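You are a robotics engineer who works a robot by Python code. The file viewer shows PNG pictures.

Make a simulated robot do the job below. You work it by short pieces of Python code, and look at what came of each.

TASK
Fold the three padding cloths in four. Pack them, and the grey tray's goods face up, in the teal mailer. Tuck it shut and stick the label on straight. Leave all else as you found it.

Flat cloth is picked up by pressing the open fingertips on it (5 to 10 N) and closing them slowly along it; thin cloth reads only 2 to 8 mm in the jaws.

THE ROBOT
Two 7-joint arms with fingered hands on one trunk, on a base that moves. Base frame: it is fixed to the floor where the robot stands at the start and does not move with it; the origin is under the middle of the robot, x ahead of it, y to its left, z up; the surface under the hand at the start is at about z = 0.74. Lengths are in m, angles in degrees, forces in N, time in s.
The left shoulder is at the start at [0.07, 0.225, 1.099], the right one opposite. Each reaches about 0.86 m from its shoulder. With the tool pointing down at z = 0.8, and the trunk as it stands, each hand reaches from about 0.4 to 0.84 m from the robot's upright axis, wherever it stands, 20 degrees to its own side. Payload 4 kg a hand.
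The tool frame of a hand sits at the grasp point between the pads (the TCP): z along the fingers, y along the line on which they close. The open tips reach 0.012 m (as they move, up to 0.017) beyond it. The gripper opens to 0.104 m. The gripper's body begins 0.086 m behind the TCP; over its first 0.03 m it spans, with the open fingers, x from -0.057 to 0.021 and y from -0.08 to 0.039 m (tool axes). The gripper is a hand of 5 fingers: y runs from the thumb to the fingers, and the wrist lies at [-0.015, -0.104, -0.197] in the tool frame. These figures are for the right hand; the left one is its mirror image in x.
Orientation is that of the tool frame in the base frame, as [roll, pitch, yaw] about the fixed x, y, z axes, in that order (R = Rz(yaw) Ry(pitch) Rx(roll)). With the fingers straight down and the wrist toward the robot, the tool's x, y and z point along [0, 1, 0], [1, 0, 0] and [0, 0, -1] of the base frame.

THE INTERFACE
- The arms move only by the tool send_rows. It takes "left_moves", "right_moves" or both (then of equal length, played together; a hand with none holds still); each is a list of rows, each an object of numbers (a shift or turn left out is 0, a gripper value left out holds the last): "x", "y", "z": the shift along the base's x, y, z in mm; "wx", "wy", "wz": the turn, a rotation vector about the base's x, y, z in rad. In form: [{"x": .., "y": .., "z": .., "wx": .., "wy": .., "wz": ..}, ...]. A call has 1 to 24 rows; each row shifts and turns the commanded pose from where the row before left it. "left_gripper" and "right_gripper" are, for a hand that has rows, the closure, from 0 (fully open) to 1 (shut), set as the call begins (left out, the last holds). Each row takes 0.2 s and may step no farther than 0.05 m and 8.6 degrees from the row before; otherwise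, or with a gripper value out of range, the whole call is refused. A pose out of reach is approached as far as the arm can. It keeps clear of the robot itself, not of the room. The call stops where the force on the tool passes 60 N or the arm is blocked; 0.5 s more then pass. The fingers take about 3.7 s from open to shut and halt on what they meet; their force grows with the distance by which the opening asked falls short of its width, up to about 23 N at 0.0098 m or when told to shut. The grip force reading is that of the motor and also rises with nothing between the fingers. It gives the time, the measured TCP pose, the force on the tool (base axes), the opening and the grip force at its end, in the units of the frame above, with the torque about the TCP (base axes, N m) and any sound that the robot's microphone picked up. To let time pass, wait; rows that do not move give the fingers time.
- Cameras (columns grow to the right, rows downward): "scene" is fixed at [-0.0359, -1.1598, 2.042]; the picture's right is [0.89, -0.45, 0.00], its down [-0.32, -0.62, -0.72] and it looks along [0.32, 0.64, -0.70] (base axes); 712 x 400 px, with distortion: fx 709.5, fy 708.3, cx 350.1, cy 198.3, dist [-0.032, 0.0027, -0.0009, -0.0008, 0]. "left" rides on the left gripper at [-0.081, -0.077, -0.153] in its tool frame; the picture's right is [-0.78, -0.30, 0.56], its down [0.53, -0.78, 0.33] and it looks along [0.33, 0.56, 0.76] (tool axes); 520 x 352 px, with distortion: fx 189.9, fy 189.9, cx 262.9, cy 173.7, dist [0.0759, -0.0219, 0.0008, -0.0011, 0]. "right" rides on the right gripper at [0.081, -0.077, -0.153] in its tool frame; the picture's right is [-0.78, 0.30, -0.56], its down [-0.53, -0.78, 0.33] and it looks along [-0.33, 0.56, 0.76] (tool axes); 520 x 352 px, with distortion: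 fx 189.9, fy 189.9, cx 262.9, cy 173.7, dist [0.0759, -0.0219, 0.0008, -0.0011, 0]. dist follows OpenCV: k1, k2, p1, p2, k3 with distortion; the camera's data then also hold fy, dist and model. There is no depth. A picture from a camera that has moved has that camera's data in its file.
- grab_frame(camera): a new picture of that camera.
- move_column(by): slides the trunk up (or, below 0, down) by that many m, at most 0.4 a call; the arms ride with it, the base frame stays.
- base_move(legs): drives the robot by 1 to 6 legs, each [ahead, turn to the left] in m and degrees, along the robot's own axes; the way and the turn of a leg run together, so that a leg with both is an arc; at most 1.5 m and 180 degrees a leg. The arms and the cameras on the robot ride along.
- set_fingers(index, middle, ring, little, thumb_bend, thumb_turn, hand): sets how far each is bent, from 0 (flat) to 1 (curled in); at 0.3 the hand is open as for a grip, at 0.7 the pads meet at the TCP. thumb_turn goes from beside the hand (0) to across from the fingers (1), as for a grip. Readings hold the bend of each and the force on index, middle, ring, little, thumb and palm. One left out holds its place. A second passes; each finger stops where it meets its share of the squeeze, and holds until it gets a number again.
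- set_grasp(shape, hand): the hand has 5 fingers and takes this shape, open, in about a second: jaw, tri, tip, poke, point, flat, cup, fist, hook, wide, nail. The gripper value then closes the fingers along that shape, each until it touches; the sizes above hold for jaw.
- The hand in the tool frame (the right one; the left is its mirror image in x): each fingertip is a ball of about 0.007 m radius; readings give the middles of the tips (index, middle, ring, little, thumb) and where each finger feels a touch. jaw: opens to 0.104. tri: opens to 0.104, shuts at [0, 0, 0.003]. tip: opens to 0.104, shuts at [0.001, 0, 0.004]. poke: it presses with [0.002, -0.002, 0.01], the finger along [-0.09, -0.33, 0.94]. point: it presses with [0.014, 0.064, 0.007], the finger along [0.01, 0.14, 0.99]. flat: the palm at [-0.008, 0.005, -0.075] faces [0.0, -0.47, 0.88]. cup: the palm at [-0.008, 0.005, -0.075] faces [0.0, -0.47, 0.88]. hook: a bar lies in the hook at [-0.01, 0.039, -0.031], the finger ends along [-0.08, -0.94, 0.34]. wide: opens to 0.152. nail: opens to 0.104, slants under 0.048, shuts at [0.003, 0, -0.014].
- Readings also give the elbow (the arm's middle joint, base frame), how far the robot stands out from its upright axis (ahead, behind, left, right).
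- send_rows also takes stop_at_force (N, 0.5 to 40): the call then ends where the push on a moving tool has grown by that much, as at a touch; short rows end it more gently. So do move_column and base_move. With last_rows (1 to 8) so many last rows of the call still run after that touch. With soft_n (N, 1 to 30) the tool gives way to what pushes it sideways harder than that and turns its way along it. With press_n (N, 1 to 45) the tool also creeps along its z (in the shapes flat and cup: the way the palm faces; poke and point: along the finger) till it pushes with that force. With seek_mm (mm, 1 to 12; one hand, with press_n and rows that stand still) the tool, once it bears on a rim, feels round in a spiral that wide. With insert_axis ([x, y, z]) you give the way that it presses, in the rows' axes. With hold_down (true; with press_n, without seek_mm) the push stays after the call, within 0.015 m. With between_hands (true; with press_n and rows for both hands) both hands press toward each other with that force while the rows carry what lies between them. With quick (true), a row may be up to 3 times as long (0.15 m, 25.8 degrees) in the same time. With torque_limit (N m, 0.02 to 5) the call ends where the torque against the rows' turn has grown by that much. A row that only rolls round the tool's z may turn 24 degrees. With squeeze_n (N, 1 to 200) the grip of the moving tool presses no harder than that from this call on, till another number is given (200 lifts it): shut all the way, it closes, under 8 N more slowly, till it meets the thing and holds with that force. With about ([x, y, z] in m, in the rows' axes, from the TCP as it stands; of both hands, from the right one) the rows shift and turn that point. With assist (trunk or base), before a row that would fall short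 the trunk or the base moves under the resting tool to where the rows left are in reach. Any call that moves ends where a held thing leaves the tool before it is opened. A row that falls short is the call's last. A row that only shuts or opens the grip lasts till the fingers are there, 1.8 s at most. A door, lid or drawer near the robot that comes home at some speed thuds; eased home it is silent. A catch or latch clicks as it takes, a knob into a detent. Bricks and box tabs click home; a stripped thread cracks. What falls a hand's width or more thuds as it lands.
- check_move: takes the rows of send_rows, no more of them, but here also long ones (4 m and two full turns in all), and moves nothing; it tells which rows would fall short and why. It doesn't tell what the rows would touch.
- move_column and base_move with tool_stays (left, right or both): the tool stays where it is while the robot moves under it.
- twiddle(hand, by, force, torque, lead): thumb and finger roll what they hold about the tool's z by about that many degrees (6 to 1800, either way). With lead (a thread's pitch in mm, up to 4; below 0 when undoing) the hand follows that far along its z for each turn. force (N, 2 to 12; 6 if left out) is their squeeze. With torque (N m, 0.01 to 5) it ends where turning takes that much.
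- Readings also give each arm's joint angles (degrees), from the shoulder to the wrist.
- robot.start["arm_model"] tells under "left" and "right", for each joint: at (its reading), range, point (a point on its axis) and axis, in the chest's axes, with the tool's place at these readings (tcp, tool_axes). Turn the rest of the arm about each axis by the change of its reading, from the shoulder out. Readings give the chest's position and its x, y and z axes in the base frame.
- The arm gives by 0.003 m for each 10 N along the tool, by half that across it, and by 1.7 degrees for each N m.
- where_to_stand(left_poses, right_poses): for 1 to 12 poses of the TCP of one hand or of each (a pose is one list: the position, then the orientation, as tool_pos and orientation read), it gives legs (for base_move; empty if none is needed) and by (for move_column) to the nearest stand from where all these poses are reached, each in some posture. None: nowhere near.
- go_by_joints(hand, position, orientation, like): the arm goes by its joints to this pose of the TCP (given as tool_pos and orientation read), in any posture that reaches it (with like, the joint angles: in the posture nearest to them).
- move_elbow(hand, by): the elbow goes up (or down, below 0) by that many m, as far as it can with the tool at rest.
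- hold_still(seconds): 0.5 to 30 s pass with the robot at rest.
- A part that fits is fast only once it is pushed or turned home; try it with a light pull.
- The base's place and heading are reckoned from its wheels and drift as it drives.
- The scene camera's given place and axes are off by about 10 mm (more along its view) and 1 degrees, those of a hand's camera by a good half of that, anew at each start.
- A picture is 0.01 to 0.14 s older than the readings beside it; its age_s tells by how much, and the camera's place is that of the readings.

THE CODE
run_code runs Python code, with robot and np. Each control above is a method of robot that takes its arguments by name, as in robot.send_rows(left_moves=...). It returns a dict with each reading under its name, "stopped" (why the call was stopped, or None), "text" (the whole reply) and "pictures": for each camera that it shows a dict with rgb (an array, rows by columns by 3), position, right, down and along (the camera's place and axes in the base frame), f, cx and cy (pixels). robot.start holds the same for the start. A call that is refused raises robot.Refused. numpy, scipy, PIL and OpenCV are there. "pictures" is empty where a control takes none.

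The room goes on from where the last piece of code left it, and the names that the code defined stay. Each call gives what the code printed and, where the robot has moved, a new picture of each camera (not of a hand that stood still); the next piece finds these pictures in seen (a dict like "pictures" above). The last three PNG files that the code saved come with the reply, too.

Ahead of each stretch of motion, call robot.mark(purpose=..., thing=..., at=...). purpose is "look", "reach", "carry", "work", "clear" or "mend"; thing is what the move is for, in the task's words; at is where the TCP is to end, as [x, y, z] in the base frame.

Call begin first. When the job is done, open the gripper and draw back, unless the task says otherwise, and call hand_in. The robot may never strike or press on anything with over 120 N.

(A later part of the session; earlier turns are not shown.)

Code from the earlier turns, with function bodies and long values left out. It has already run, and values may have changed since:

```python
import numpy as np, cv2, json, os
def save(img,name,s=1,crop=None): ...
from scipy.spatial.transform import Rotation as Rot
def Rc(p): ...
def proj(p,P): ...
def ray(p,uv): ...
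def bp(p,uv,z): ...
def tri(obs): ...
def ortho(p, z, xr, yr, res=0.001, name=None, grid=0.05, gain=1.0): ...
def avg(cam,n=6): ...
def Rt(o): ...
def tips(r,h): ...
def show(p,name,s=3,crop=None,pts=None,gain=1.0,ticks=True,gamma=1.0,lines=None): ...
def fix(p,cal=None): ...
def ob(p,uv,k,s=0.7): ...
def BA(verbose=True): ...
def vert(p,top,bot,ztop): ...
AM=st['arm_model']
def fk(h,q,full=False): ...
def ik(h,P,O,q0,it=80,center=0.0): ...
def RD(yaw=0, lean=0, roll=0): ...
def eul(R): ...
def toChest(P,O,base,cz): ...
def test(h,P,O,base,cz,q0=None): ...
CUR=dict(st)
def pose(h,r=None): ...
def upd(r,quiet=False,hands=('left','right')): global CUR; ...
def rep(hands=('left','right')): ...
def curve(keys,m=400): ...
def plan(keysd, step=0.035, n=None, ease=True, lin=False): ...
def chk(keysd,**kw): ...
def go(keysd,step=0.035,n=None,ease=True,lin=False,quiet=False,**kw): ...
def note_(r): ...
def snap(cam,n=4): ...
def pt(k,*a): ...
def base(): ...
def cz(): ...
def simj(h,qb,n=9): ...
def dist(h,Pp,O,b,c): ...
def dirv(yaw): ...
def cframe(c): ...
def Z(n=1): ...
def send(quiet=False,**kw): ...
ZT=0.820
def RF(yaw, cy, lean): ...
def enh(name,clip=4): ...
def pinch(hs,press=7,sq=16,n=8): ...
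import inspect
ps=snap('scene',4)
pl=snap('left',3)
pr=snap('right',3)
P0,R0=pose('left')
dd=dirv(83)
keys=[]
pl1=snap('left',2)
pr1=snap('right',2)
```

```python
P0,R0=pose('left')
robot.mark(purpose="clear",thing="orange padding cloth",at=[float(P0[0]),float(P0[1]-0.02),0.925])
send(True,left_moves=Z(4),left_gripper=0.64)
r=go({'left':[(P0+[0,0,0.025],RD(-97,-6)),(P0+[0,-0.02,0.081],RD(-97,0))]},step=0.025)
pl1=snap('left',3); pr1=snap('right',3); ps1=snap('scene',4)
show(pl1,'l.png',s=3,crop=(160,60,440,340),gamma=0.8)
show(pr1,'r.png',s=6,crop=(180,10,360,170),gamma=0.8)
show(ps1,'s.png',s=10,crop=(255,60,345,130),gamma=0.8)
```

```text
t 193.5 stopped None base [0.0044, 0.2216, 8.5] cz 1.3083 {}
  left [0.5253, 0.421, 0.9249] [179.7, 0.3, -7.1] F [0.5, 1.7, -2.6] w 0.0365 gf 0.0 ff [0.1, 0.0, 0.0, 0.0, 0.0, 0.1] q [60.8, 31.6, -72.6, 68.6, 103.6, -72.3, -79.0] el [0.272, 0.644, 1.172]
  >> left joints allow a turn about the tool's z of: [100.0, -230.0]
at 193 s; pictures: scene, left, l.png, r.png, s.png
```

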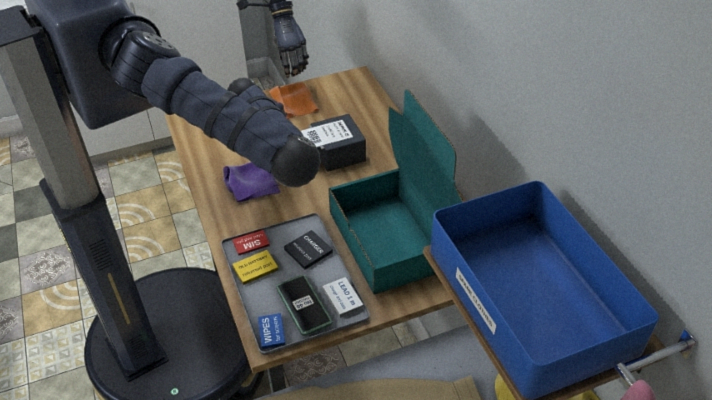

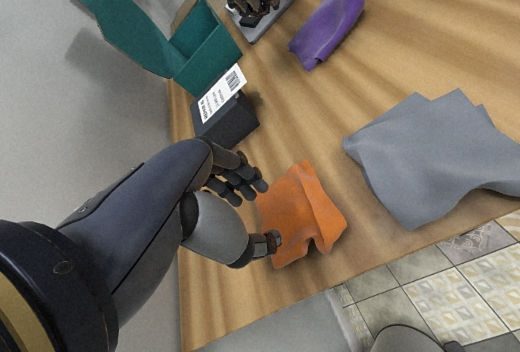

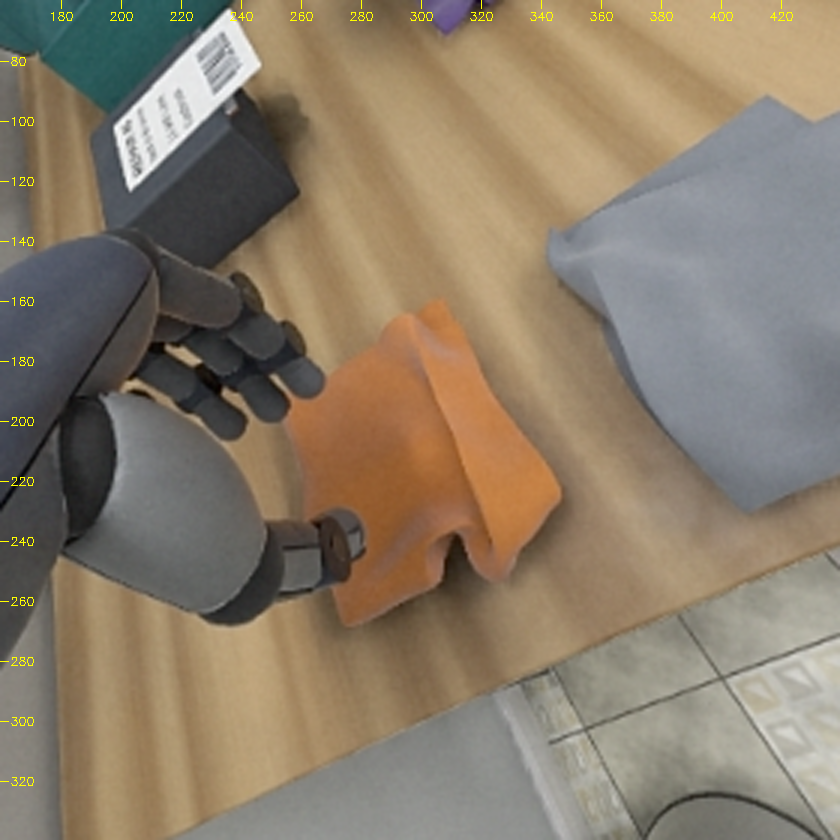

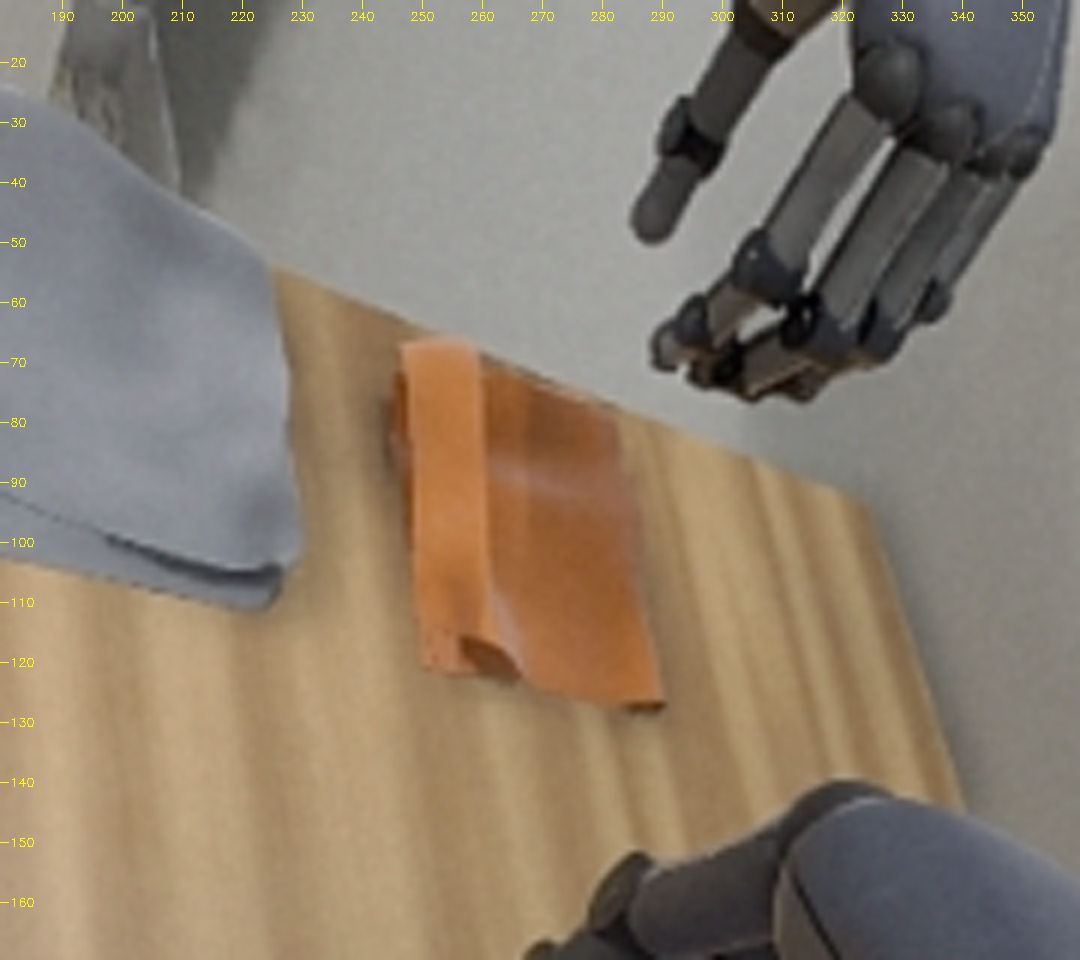

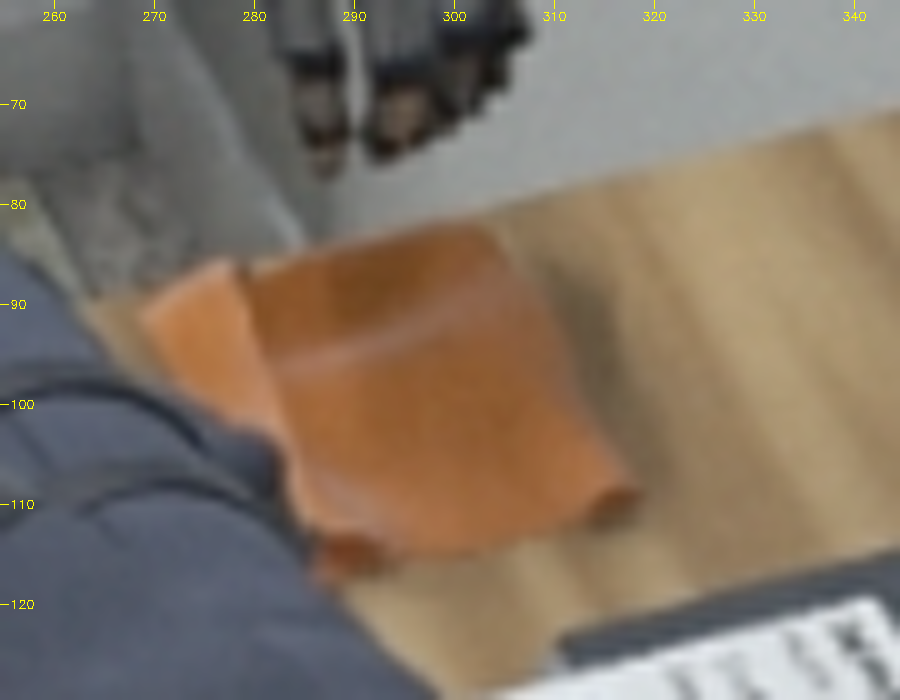

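```python
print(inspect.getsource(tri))
for nm,obs in dict(
 pleat_spine=[(pl1,(346,224)),(pr1,(246.5,67)),(ps1,(268.5,91))],
 pleat_spine2=[(pl1,(326,252)),(pr1,(259,67)),(ps1,(278,85.5))],
 far_spine=[(pl1,(275,268)),(pr1,(282,78)),(ps1,(303,82))],
 far_free=[(pr1,(290,127)),(ps1,(318.5,109))],
 near_free=[(pl1,(306,160)),(pr1,(250,121)),(ps1,(286,117))]).items():
    print(nm,tri(obs))
show(pl1,'l.png',s=8,crop=(245,150,360,280),gamma=0.8)
ortho(pl1,0.83,(0.25,0.68),(0.25,0.55),0.0005,'o.png')
```

```text
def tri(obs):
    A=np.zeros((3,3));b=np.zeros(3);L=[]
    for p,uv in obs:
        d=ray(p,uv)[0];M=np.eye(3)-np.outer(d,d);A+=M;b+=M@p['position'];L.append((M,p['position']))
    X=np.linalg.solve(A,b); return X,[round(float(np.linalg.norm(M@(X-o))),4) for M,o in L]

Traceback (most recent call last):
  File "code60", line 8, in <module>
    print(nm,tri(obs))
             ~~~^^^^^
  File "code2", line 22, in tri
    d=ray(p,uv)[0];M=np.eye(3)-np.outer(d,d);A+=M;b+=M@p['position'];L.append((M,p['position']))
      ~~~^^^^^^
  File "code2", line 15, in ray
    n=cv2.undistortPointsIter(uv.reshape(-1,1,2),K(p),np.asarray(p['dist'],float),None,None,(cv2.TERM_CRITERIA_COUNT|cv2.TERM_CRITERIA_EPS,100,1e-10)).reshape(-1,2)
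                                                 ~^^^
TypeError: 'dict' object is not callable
at 193 s; pictures: none, as the robot has not moved
```

```python
def Kmat_(p): return np.array([[p['f'],0,p['cx']],[0,p.get('fy',p['f']),p['cy']],[0,0,1.]])
def ray(p,uv):
    uv=np.atleast_2d(np.asarray(uv,float))
    n=cv2.undistortPointsIter(uv.reshape(-1,1,2),Kmat_(p),np.asarray(p['dist'],float),None,None,(cv2.TERM_CRITERIA_COUNT|cv2.TERM_CRITERIA_EPS,100,1e-10)).reshape(-1,2)
    d_=np.c_[n,np.ones(len(n))]@Rc(p); return d_/np.linalg.norm(d_,axis=1,keepdims=True)
def T3(obs):
    X,e=tri([(fix(p),uv) for p,uv in obs]); return X.round(4),e
for nm,obs in dict(
 pleat_spine=[(pl1,(346,224)),(pr1,(246.5,67)),(ps1,(268.5,91))],
 pleat_spine2=[(pl1,(326,252)),(pr1,(259,67)),(ps1,(278,85.5))],
 far_spine=[(pl1,(275,268)),(pr1,(282,78)),(ps1,(303,82))],
 far_free=[(pr1,(290,127)),(ps1,(318.5,109))],
 near_free=[(pl1,(306,160)),(pr1,(250,121)),(ps1,(286,117))]).items():
    print(nm,T3(obs))
show(pl1,'l.png',s=8,crop=(245,150,360,280),gamma=0.8)
_=ortho(fix(pl1),0.83,(0.25,0.68),(0.25,0.55),0.0005,'o.png')
```

```text
pleat_spine (array([0.4756, 0.4517, 0.8437]), [0.0006, 0.0008, 0.0013])
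pleat_spine2 (array([0.5112, 0.464 , 0.8437]), [0.0009, 0.0019, 0.0024])
far_spine (array([0.5796, 0.4497, 0.843 ]), [0.001, 0.0025, 0.0023])
far_free (array([0.5758, 0.3294, 0.8251]), [0.0002, 0.0002])
near_free (array([0.472, 0.339, 0.821]), [0.0039, 0.0056, 0.009])
at 193 s; pictures: l.png, o.png
```

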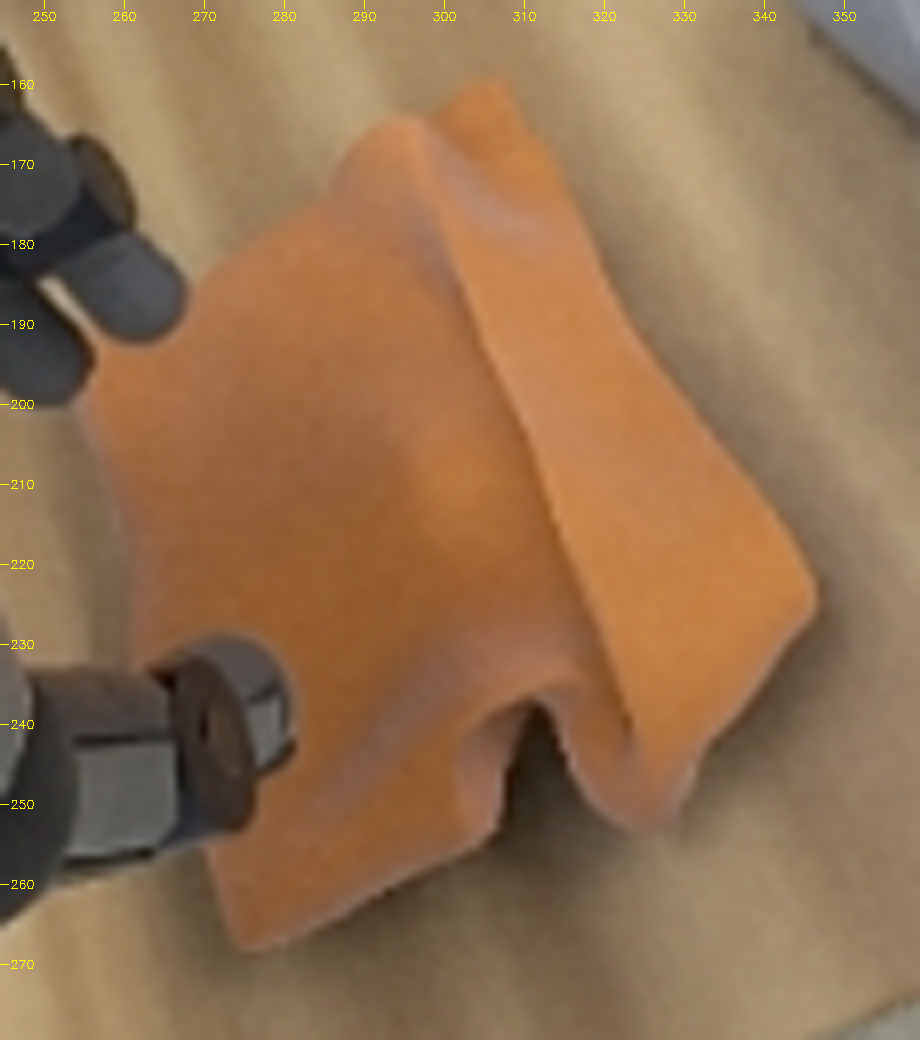

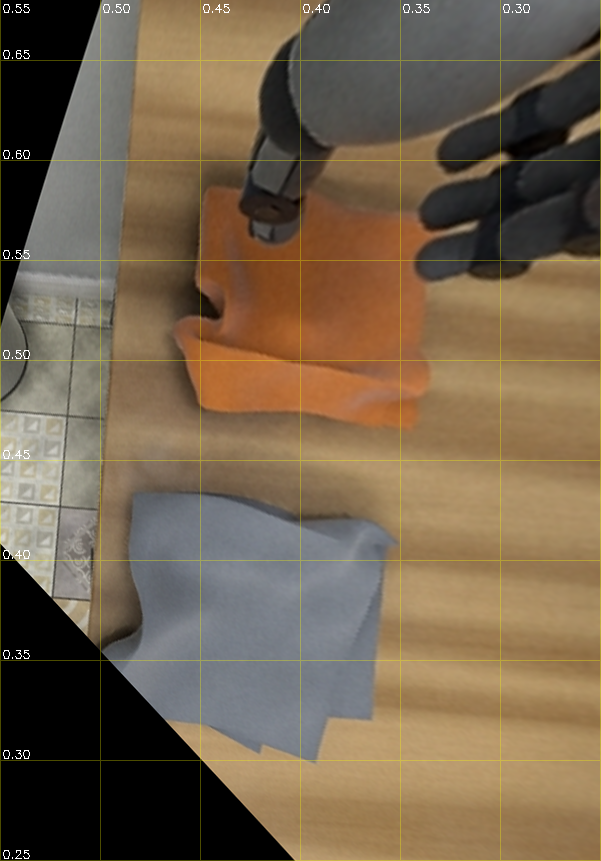

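```python
_=ortho(fix(pr1),0.835,(0.18,0.48),(0.0,0.55),0.0005,'o.png')
show(pr1,'r.png',s=6,crop=(105,180,250,340),gamma=0.7)
show(ps1,'s.png',s=12,crop=(215,150,295,210),gamma=0.7)
print(T3([(pr1,(133,326)),(ps1,(239,200))]), T3([(pr1,(229,284)),(ps1,(279,192))]), T3([(pr1,(130,212)),(ps1,(224,168))]))
print(T3([(pr,(210,194)),(pl,(352,129))]),T3([(pr,(229,284)),(pl,(319,91))]),T3([(pr,(130,212)),(pl,(425,53))]))
```

```text
(array([0.2454, 0.0768, 0.8322]), [0.0022, 0.0022]) (array([0.3497, 0.0688, 0.8216]), [0.0009, 0.0009]) (array([0.2488, 0.1863, 0.8495]), [0.0005, 0.0005])
(array([0.3577, 0.1933, 0.8181]), [0.0088, 0.0088]) (array([0.3511, 0.0688, 0.8174]), [0.0016, 0.0016]) (array([0.2483, 0.1858, 0.8523]), [0.0002, 0.0002])
at 193 s; pictures: o.png, r.png, s.png
```

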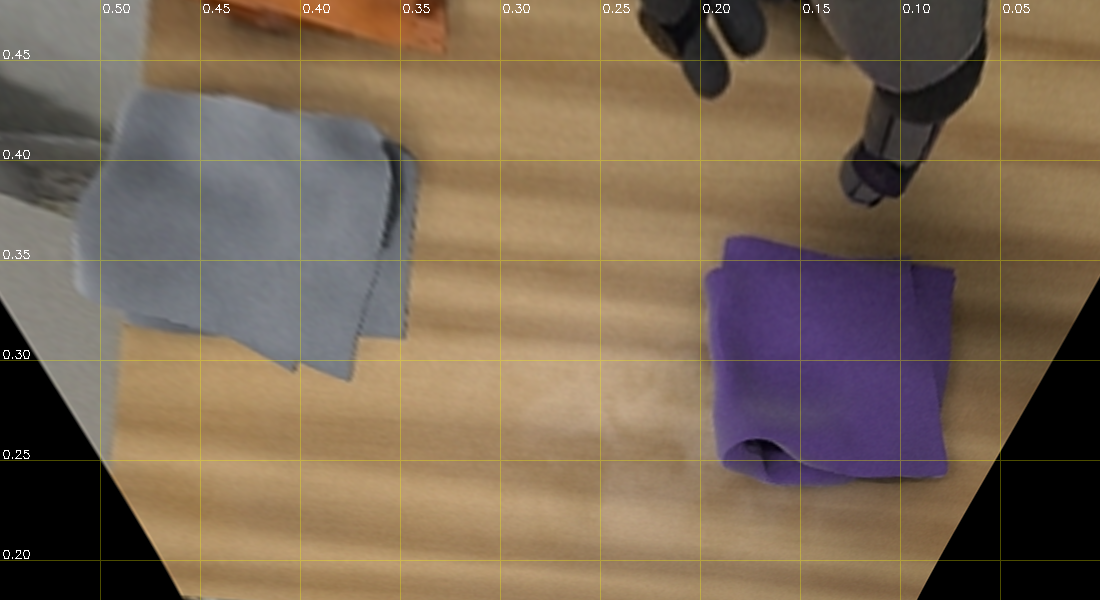

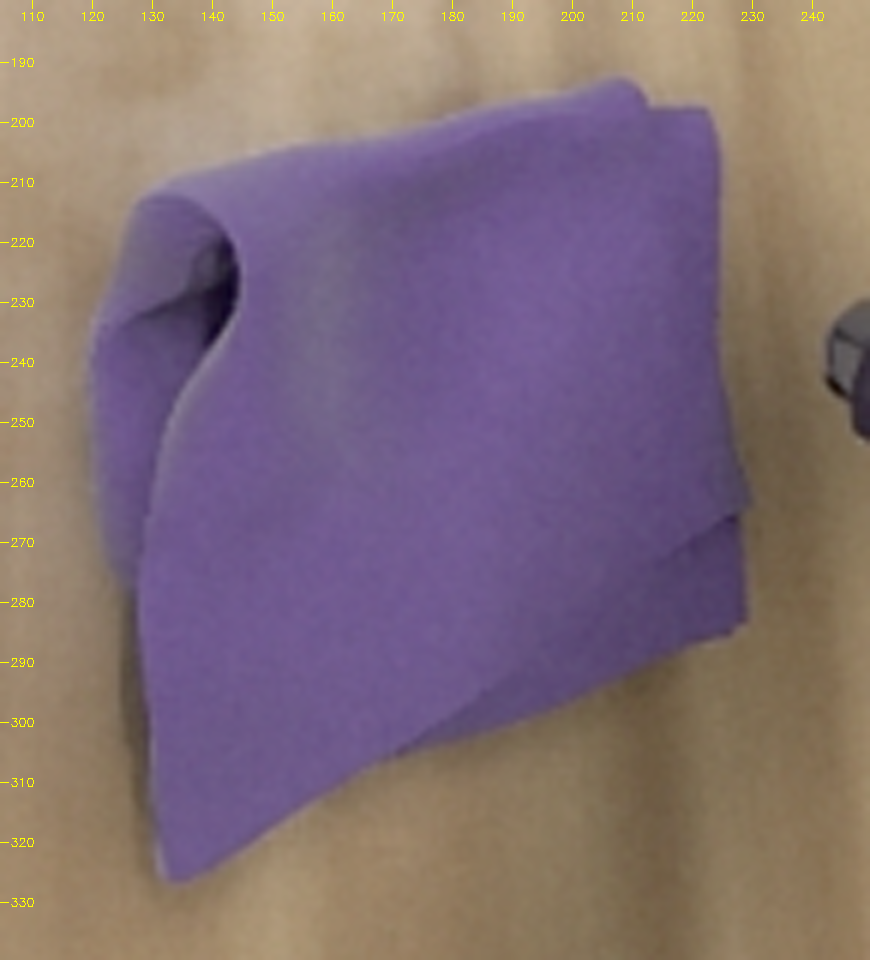

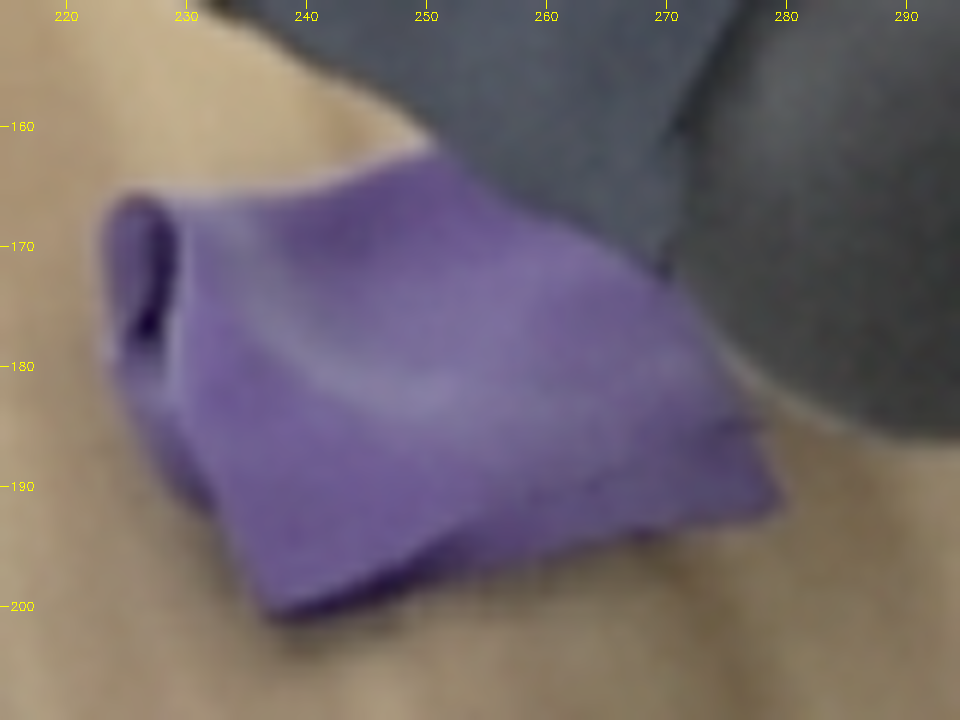

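```python
b_=base(); c_=cz(); q=CUR['right_joint angles']
seq=[((0.30,0.188,0.833),RD(88)),((0.31,0.16,0.98),RD(88)),((0.43,-0.10,1.06),RD(86,8)),((0.515,-0.28,1.05),RD(85.5,18)),((0.515,-0.29,0.965),RD(85.5,18)),((0.523,-0.17,0.85),RD(85.5,15)),
((0.523,-0.21,0.86),RD(85.5,-10)),((0.53,-0.10,0.97),RD(85.5,-5)),((0.53,0.45,0.833),RD(88)),((0.38,0.48,0.833),RD(88)),((0.53,0.43,1.06),RD(88))]
for Pp,O in seq:
    t_=test('right',Pp,O,b_,c_,q); q=t_[0]
    Rb=Rot.from_euler('z',b_[2],degrees=True).as_matrix()
    print(Pp,t_[0],t_[1],(Rb@t_[2]+[b_[0],b_[1],c_]).round(2),t_[3],dist('right',Pp,O,b_,c_))
print(AM['right']['range'])
keys={'right':[(np.array([0.305,0.185,0.90]),RD(86)),(np.array([0.30,0.187,0.842]),RD(88))],
      'left':[(np.array([0.46,0.52,0.99]),RD(-85)),(np.array([0.36,0.66,1.02]),RD(-65))]}
chk(keys)
```

```text
(0.3, 0.188, 0.833) [ 17.  48. -66. 120.  45. -47. -19.] 0.0 [ 0.22 -0.21  1.09] 24 0.353
(0.31, 0.16, 0.98) [ 32.  59. -60. 140.  61. -59.  -9.] 0.0 [ 0.25 -0.25  1.16] 4 0.256
(0.43, -0.1, 1.06) [ 33.  93. -42. 114. 115. -66. -63.] 0.0 [ 0.17 -0.32  1.32] 30 0.383
(0.515, -0.28, 1.05) [ 45.  79. -43.  74. 101. -90. -85.] 0.0 [ 0.21 -0.3   1.27] 25 0.535
(0.515, -0.29, 0.965) [ 33.  74. -38.  68.  98. -82. -92.] 0.0 [ 0.22 -0.29  1.23] 33 0.554
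(0.523, -0.17, 0.85) [ 26.  60. -38.  72.  89. -70. -83.] 0.0 [ 0.24 -0.25  1.16] 45 0.542
(0.523, -0.21, 0.86) [  27.   50.  -12.   40.   95.  -93. -113.] 0.0 [ 0.26 -0.22  1.13] 22 0.615
(0.53, -0.1, 0.97) [ 22.  62. -21.  82. 105. -80. -78.] 0.0 [ 0.23 -0.26  1.17] 35 0.51
(0.53, 0.45, 0.833) [ 50.  -9. -62.  40.  67. -50. -48.] 0.0 [0.34 0.11 1.11] 14 0.616
(0.38, 0.48, 0.833) [ 39.  -3. -74.  72.  45. -52. -14.] 0.0 [0.31 0.08 1.06] 20 0.541
(0.53, 0.43, 1.06) [ 71.   5. -69.  73.  77. -66. -20.] 0.0 [0.42 0.04 1.21] 28 0.54
[[-66.0, 170.0], [-23.0, 147.0], [-147.0, 147.0], [2.0, 144.0], [-164.0, 164.0], [-115.0, 115.0], [-172.0, 172.0]]
12 rows: every row is in reach
left fingertips at the last pose, as now bent (base frame): [[0.366, 0.634, 1.016], [0.382, 0.641, 1.016], [0.397, 0.648, 1.02], [0.411, 0.653, 1.032], [0.349, 0.684, 1.017]]
right fingertips at the last pose, as now bent (base frame): [[0.295, 0.215, 0.838], [0.312, 0.215, 0.838], [0.328, 0.215, 0.842], [0.343, 0.216, 0.854], [0.299, 0.158, 0.839]]
at 193 s; pictures: scene
```

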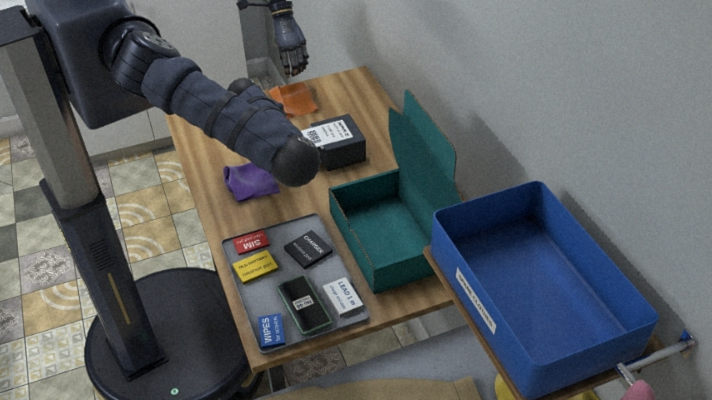

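```python
keys={'right':[(np.array([0.305,0.185,0.90]),RD(86)),(np.array([0.30,0.186,0.838]),RD(88))],
      'left':[(np.array([0.46,0.52,0.99]),RD(-90)),(np.array([0.37,0.66,1.01]),RD(-80))]}
robot.mark(purpose="reach",thing="purple padding cloth",at=[0.30,0.186,0.834])
r=go(keys,right_gripper=0.6)
pa=snap('right',2)
pinch(['right'],press=7,sq=16,n=8)
pb=snap('right',2); pc=snap('left',2)
show(pa,'a.png',s=4,crop=(170,130,400,330),gamma=0.7)
show(pb,'b.png',s=4,crop=(170,130,400,330),gamma=0.7)
show(pc,'c.png',s=2)
```

```text
t 196.3 stopped None base [0.0044, 0.2216, 8.5] cz 1.309 {}
  right [0.3003, 0.1855, 0.8379] [-179.9, 0.0, 177.8] F [-0.2, -0.2, -0.7] w 0.0413 gf 0.0 ff [0.1, 0.0, 0.0, 0.1, 0.0, 0.0] q [54.3, 48.6, -109.1, 121.0, 34.0, -31.0, 13.1] el [0.322, -0.2, 1.168]
  left [0.3702, 0.6606, 1.0099] [-180.0, -0.4, 9.6] F [2.5, -0.9, -0.3] w 0.0365 gf 0.1 ff [0.0, 0.0, 0.0, 0.0, 0.0, 0.1] q [51.3, 79.1, -62.8, 94.6, 119.6, -71.9, -83.9] el [0.061, 0.779, 1.266]
  >> left joints allow a turn about the tool's z of: [120.0, -60.0] | right joints allow a turn about the tool's z of: [150.0, -20.0]
t 201.0 stopped None base [0.0044, 0.2216, 8.5] cz 1.3091 {}
  right [0.3, 0.1863, 0.8326] [-179.9, 0.0, 177.8] F [0.8, -1.7, 6.5] w 0.0003 gf 15.4 ff [0.0, 0.0, 0.0, 0.1, 0.0, 0.0] q [53.6, 48.1, -109.0, 120.0, 33.8, -30.6, 12.8] el [0.322, -0.198, 1.165]
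  >> left_mean force: [1.58, 1.7, 0.6] | right_mean force: [0.83, -1.82, 6.57] | right joints allow a turn about the tool's z of: [150.0, -20.0]
right [[0.0024, -0.0015, 0.0029], [-0.012, -0.0002, 0.0034], [-0.0271, -0.0004, 0.0013], [-0.0417, 0.0005, -0.0127], [-0.0005, -0.0172, 0.0023]]
at 201 s; pictures: scene, right, left, a.png, b.png, c.png
```

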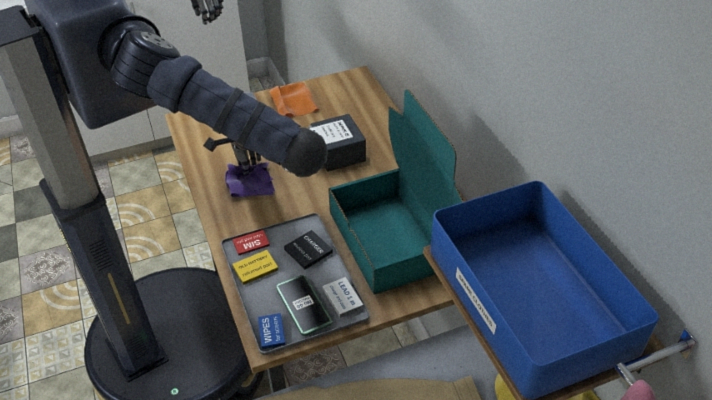

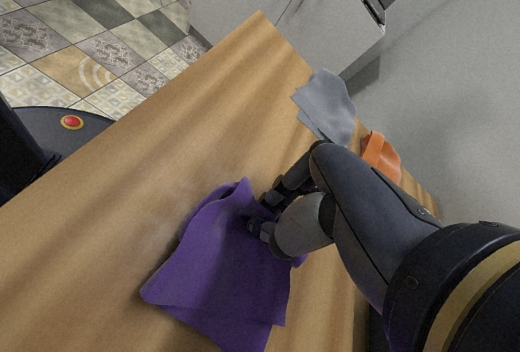

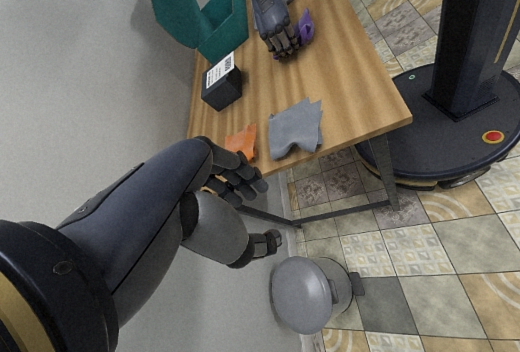

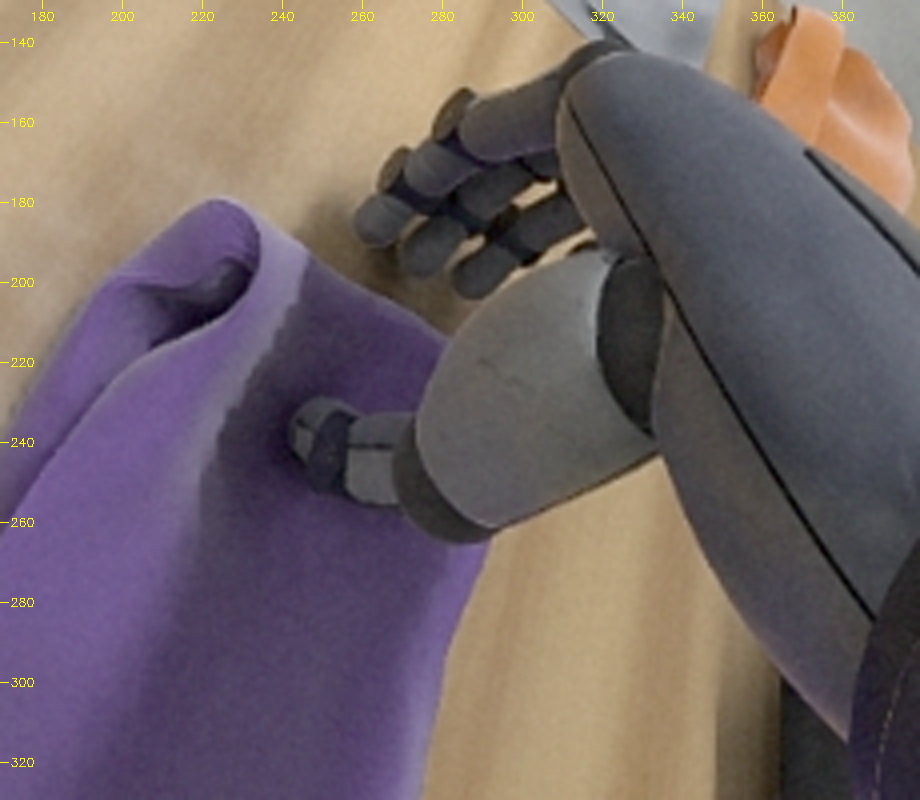

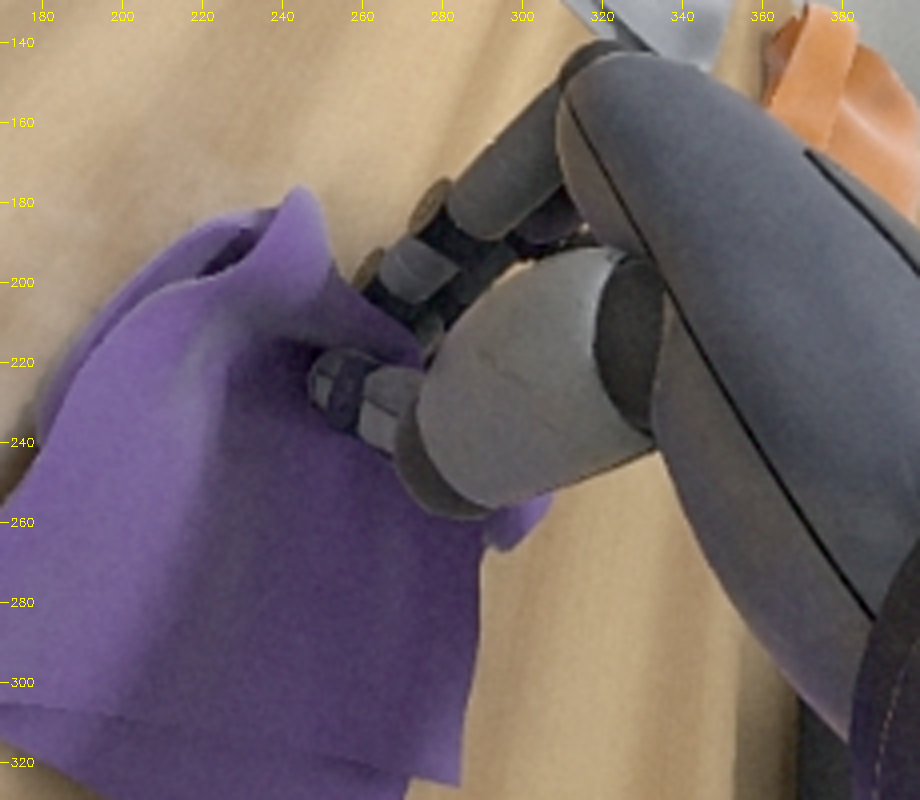

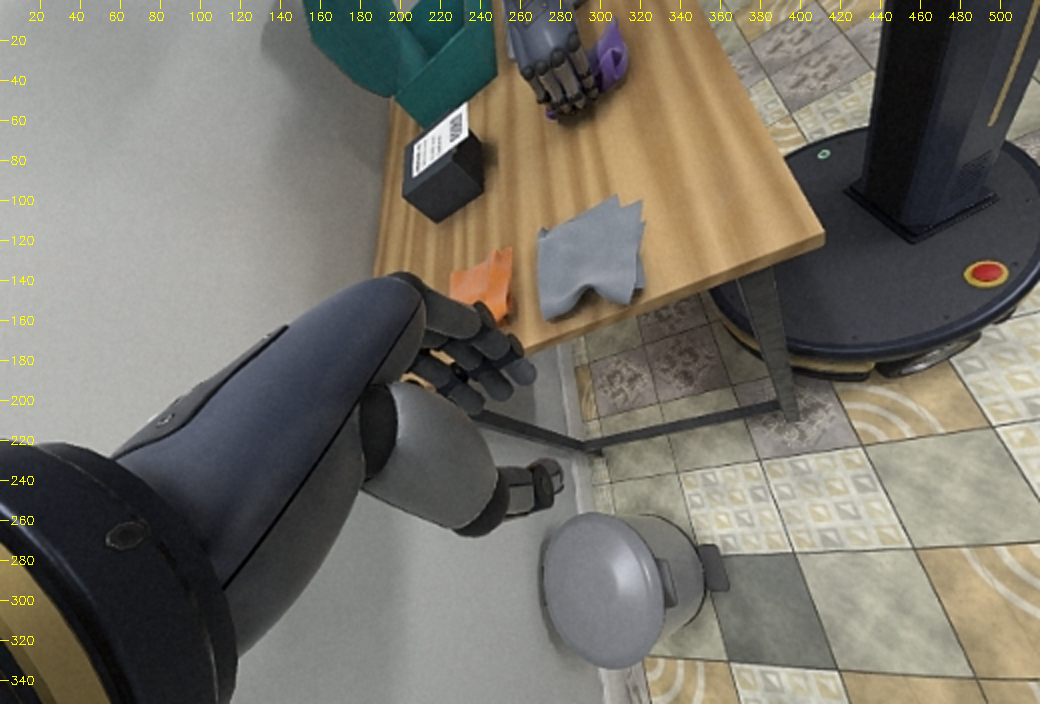

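```python
keys={'right':[(np.array([0.301,0.175,0.875]),RD(88)),(np.array([0.31,0.13,0.95]),RD(88)),(np.array([0.345,0.06,1.02]),RD(87,3))]}
robot.mark(purpose="carry",thing="purple padding cloth",at=[0.523,-0.17,0.85])
r=go(keys,step=0.028)
pb=snap('right',2); pc=snap('left',2); ps=snap('scene',3)
show(pb,'b.png',s=4,crop=(170,130,400,330),gamma=0.7)
show(pc,'c.png',s=6,crop=(200,0,380,120),gamma=0.7)
show(ps,'s.png',s=6,crop=(200,90,380,230),gamma=0.7)
```

```text
t 203.5 stopped None base [0.0044, 0.2216, 8.5] cz 1.309 {}
  right [0.3447, 0.0598, 1.0164] [-177.6, -0.1, 177.3] F [1.6, 1.1, -1.1] w 0.0 gf 16.3 ff [0.0, 0.1, 0.0, 0.0, 0.1, 0.0] q [86.9, 81.3, -108.6, 137.5, 90.1, -44.4, -29.3] el [0.219, -0.304, 1.299]
  >> right joints allow a turn about the tool's z of: [20.0, -220.0]
at 204 s; pictures: scene, right, b.png, c.png, s.png
```

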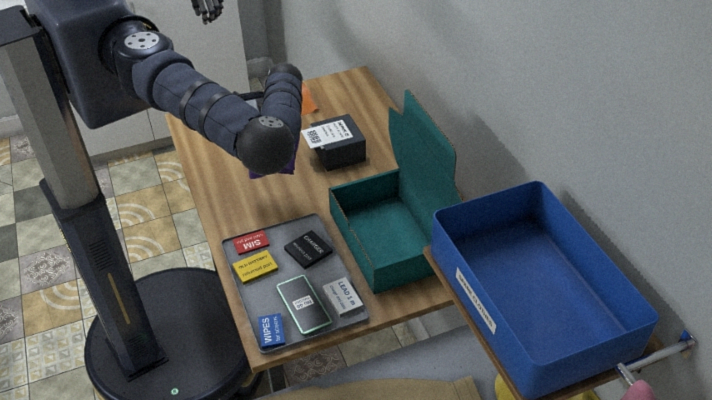

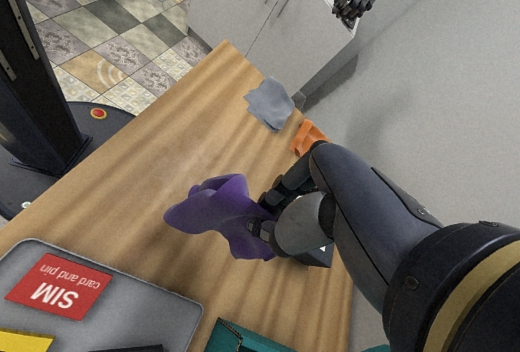

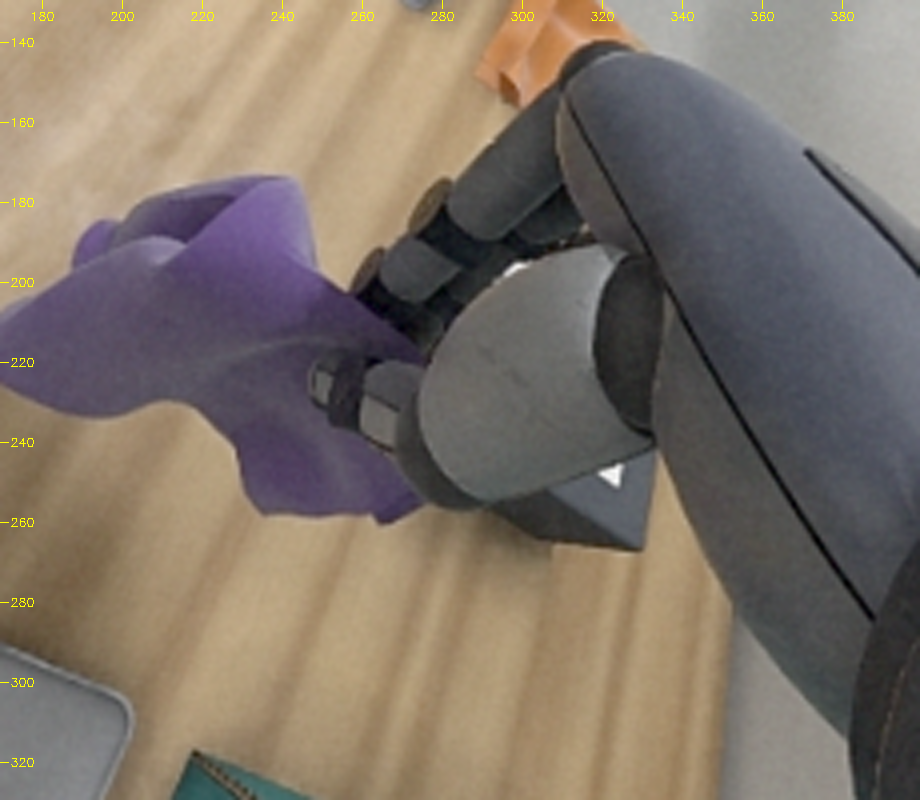

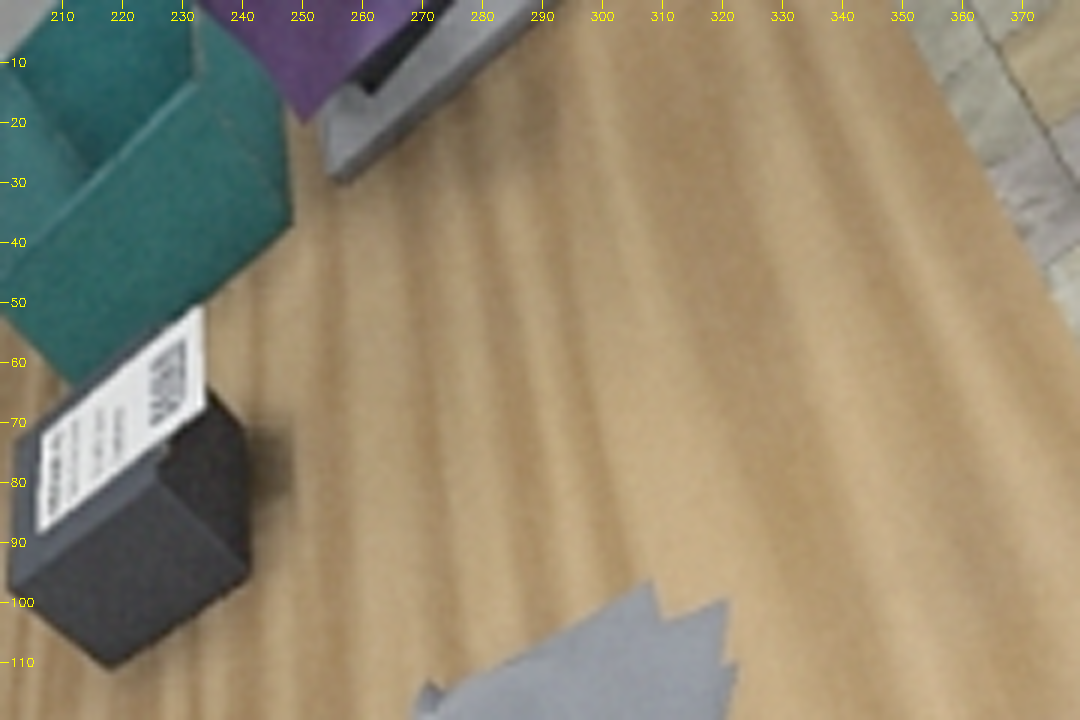

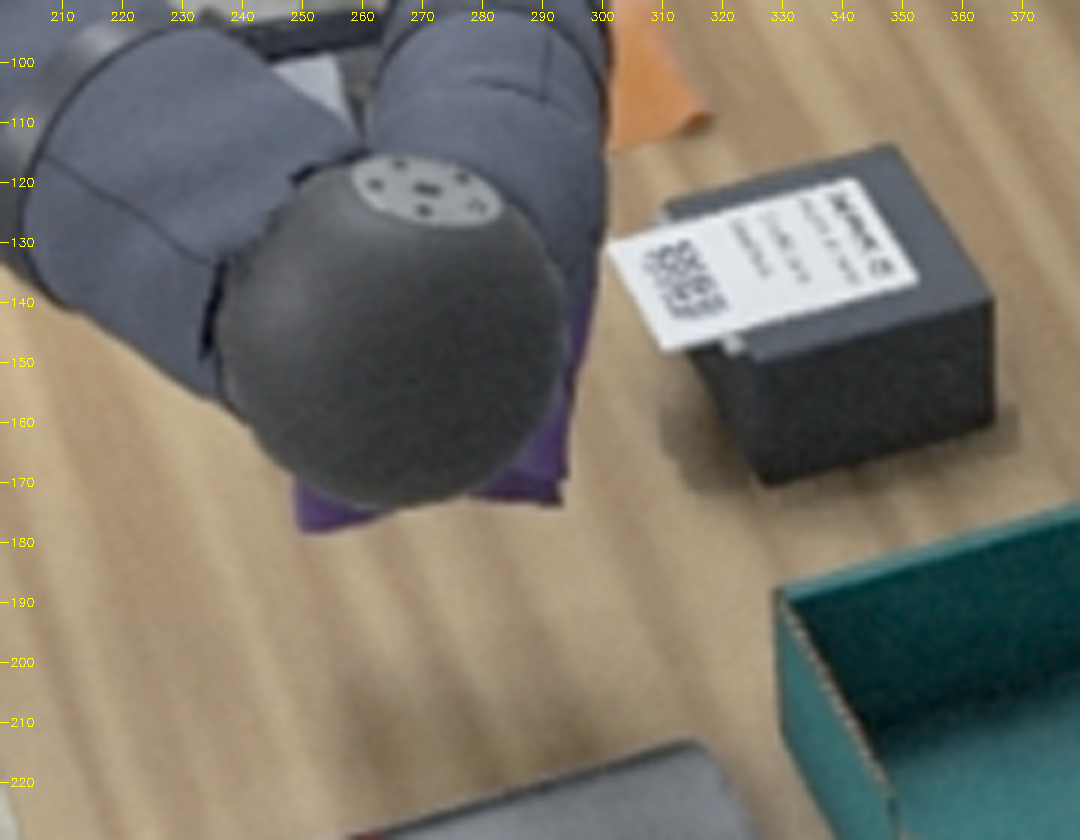

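```python
P0,R0=pose('right')
show(pb,'b.png',s=8,crop=(150,160,300,280),gamma=0.6)
for o in ([(pb,(164,217)),(ps,(250,178))],[(pb,(265,260)),(ps,(293,174))],[(pb,(236,258)),(ps,(294,170))],[(pb,(194,186)),(pc,(250,20))]):
    X,e=T3(o); print(X,(X-P0).round(3),e)
```

```text
[0.272  0.0309 0.9325] [-0.073 -0.029 -0.084] [0.0003, 0.0003]
[0.3923 0.0244 0.9259] [ 0.048 -0.035 -0.091] [0.0243, 0.0243]
[0.3775 0.0209 0.9218] [ 0.033 -0.039 -0.095] [0.0003, 0.0003]
[0.329  0.0927 0.9085] [-0.016  0.033 -0.108] [0.0432, 0.0432]
at 204 s; pictures: b.png
```

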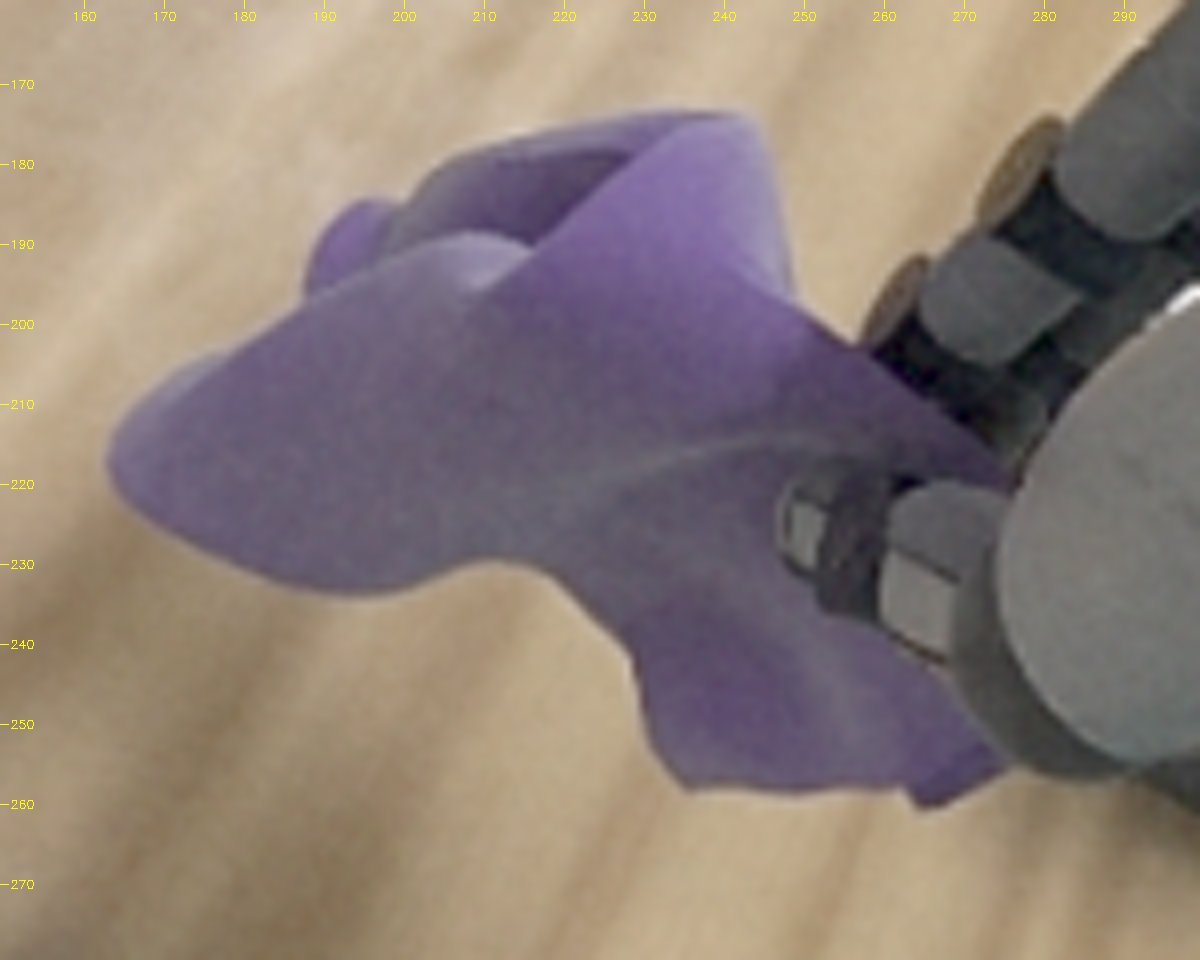

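```python
A_=np.array
keys={'right':[(A_([0.425,-0.09,1.05]),RD(86,6)),(A_([0.508,-0.22,1.04]),RD(85.5,9)),(A_([0.517,-0.258,0.985]),RD(85.5,8))]}
chk(keys)
r=go(keys,step=0.035)
pb=snap('right',2); ps=snap('scene',3)
show(pb,'b.png',s=2,gamma=0.7)
show(ps,'s.png',s=5,crop=(290,90,490,300),gamma=0.7)
```

```text
13 rows: every row is in reach
right fingertips at the last pose, as now bent (base frame): [[0.514, -0.259, 0.982], [0.529, -0.261, 0.982], [0.544, -0.261, 0.984], [0.56, -0.259, 0.997], [0.515, -0.274, 0.984]]
t 207.0 stopped None base [0.0044, 0.2216, 8.5] cz 1.3091 {}
  right [0.5181, -0.2583, 0.984] [-171.5, 0.0, 175.6] F [-0.1, 0.6, -0.5] w 0.0 gf 16.2 ff [0.1, 0.0, 0.0, 0.0, 0.0, 0.0] q [86.3, 78.1, -107.6, 67.8, 127.7, -72.1, -98.8] el [0.236, -0.297, 1.298]
  >> right joints allow a turn about the tool's z of: [230.0, -90.0]
at 207 s; pictures: scene, right, b.png, s.png
```

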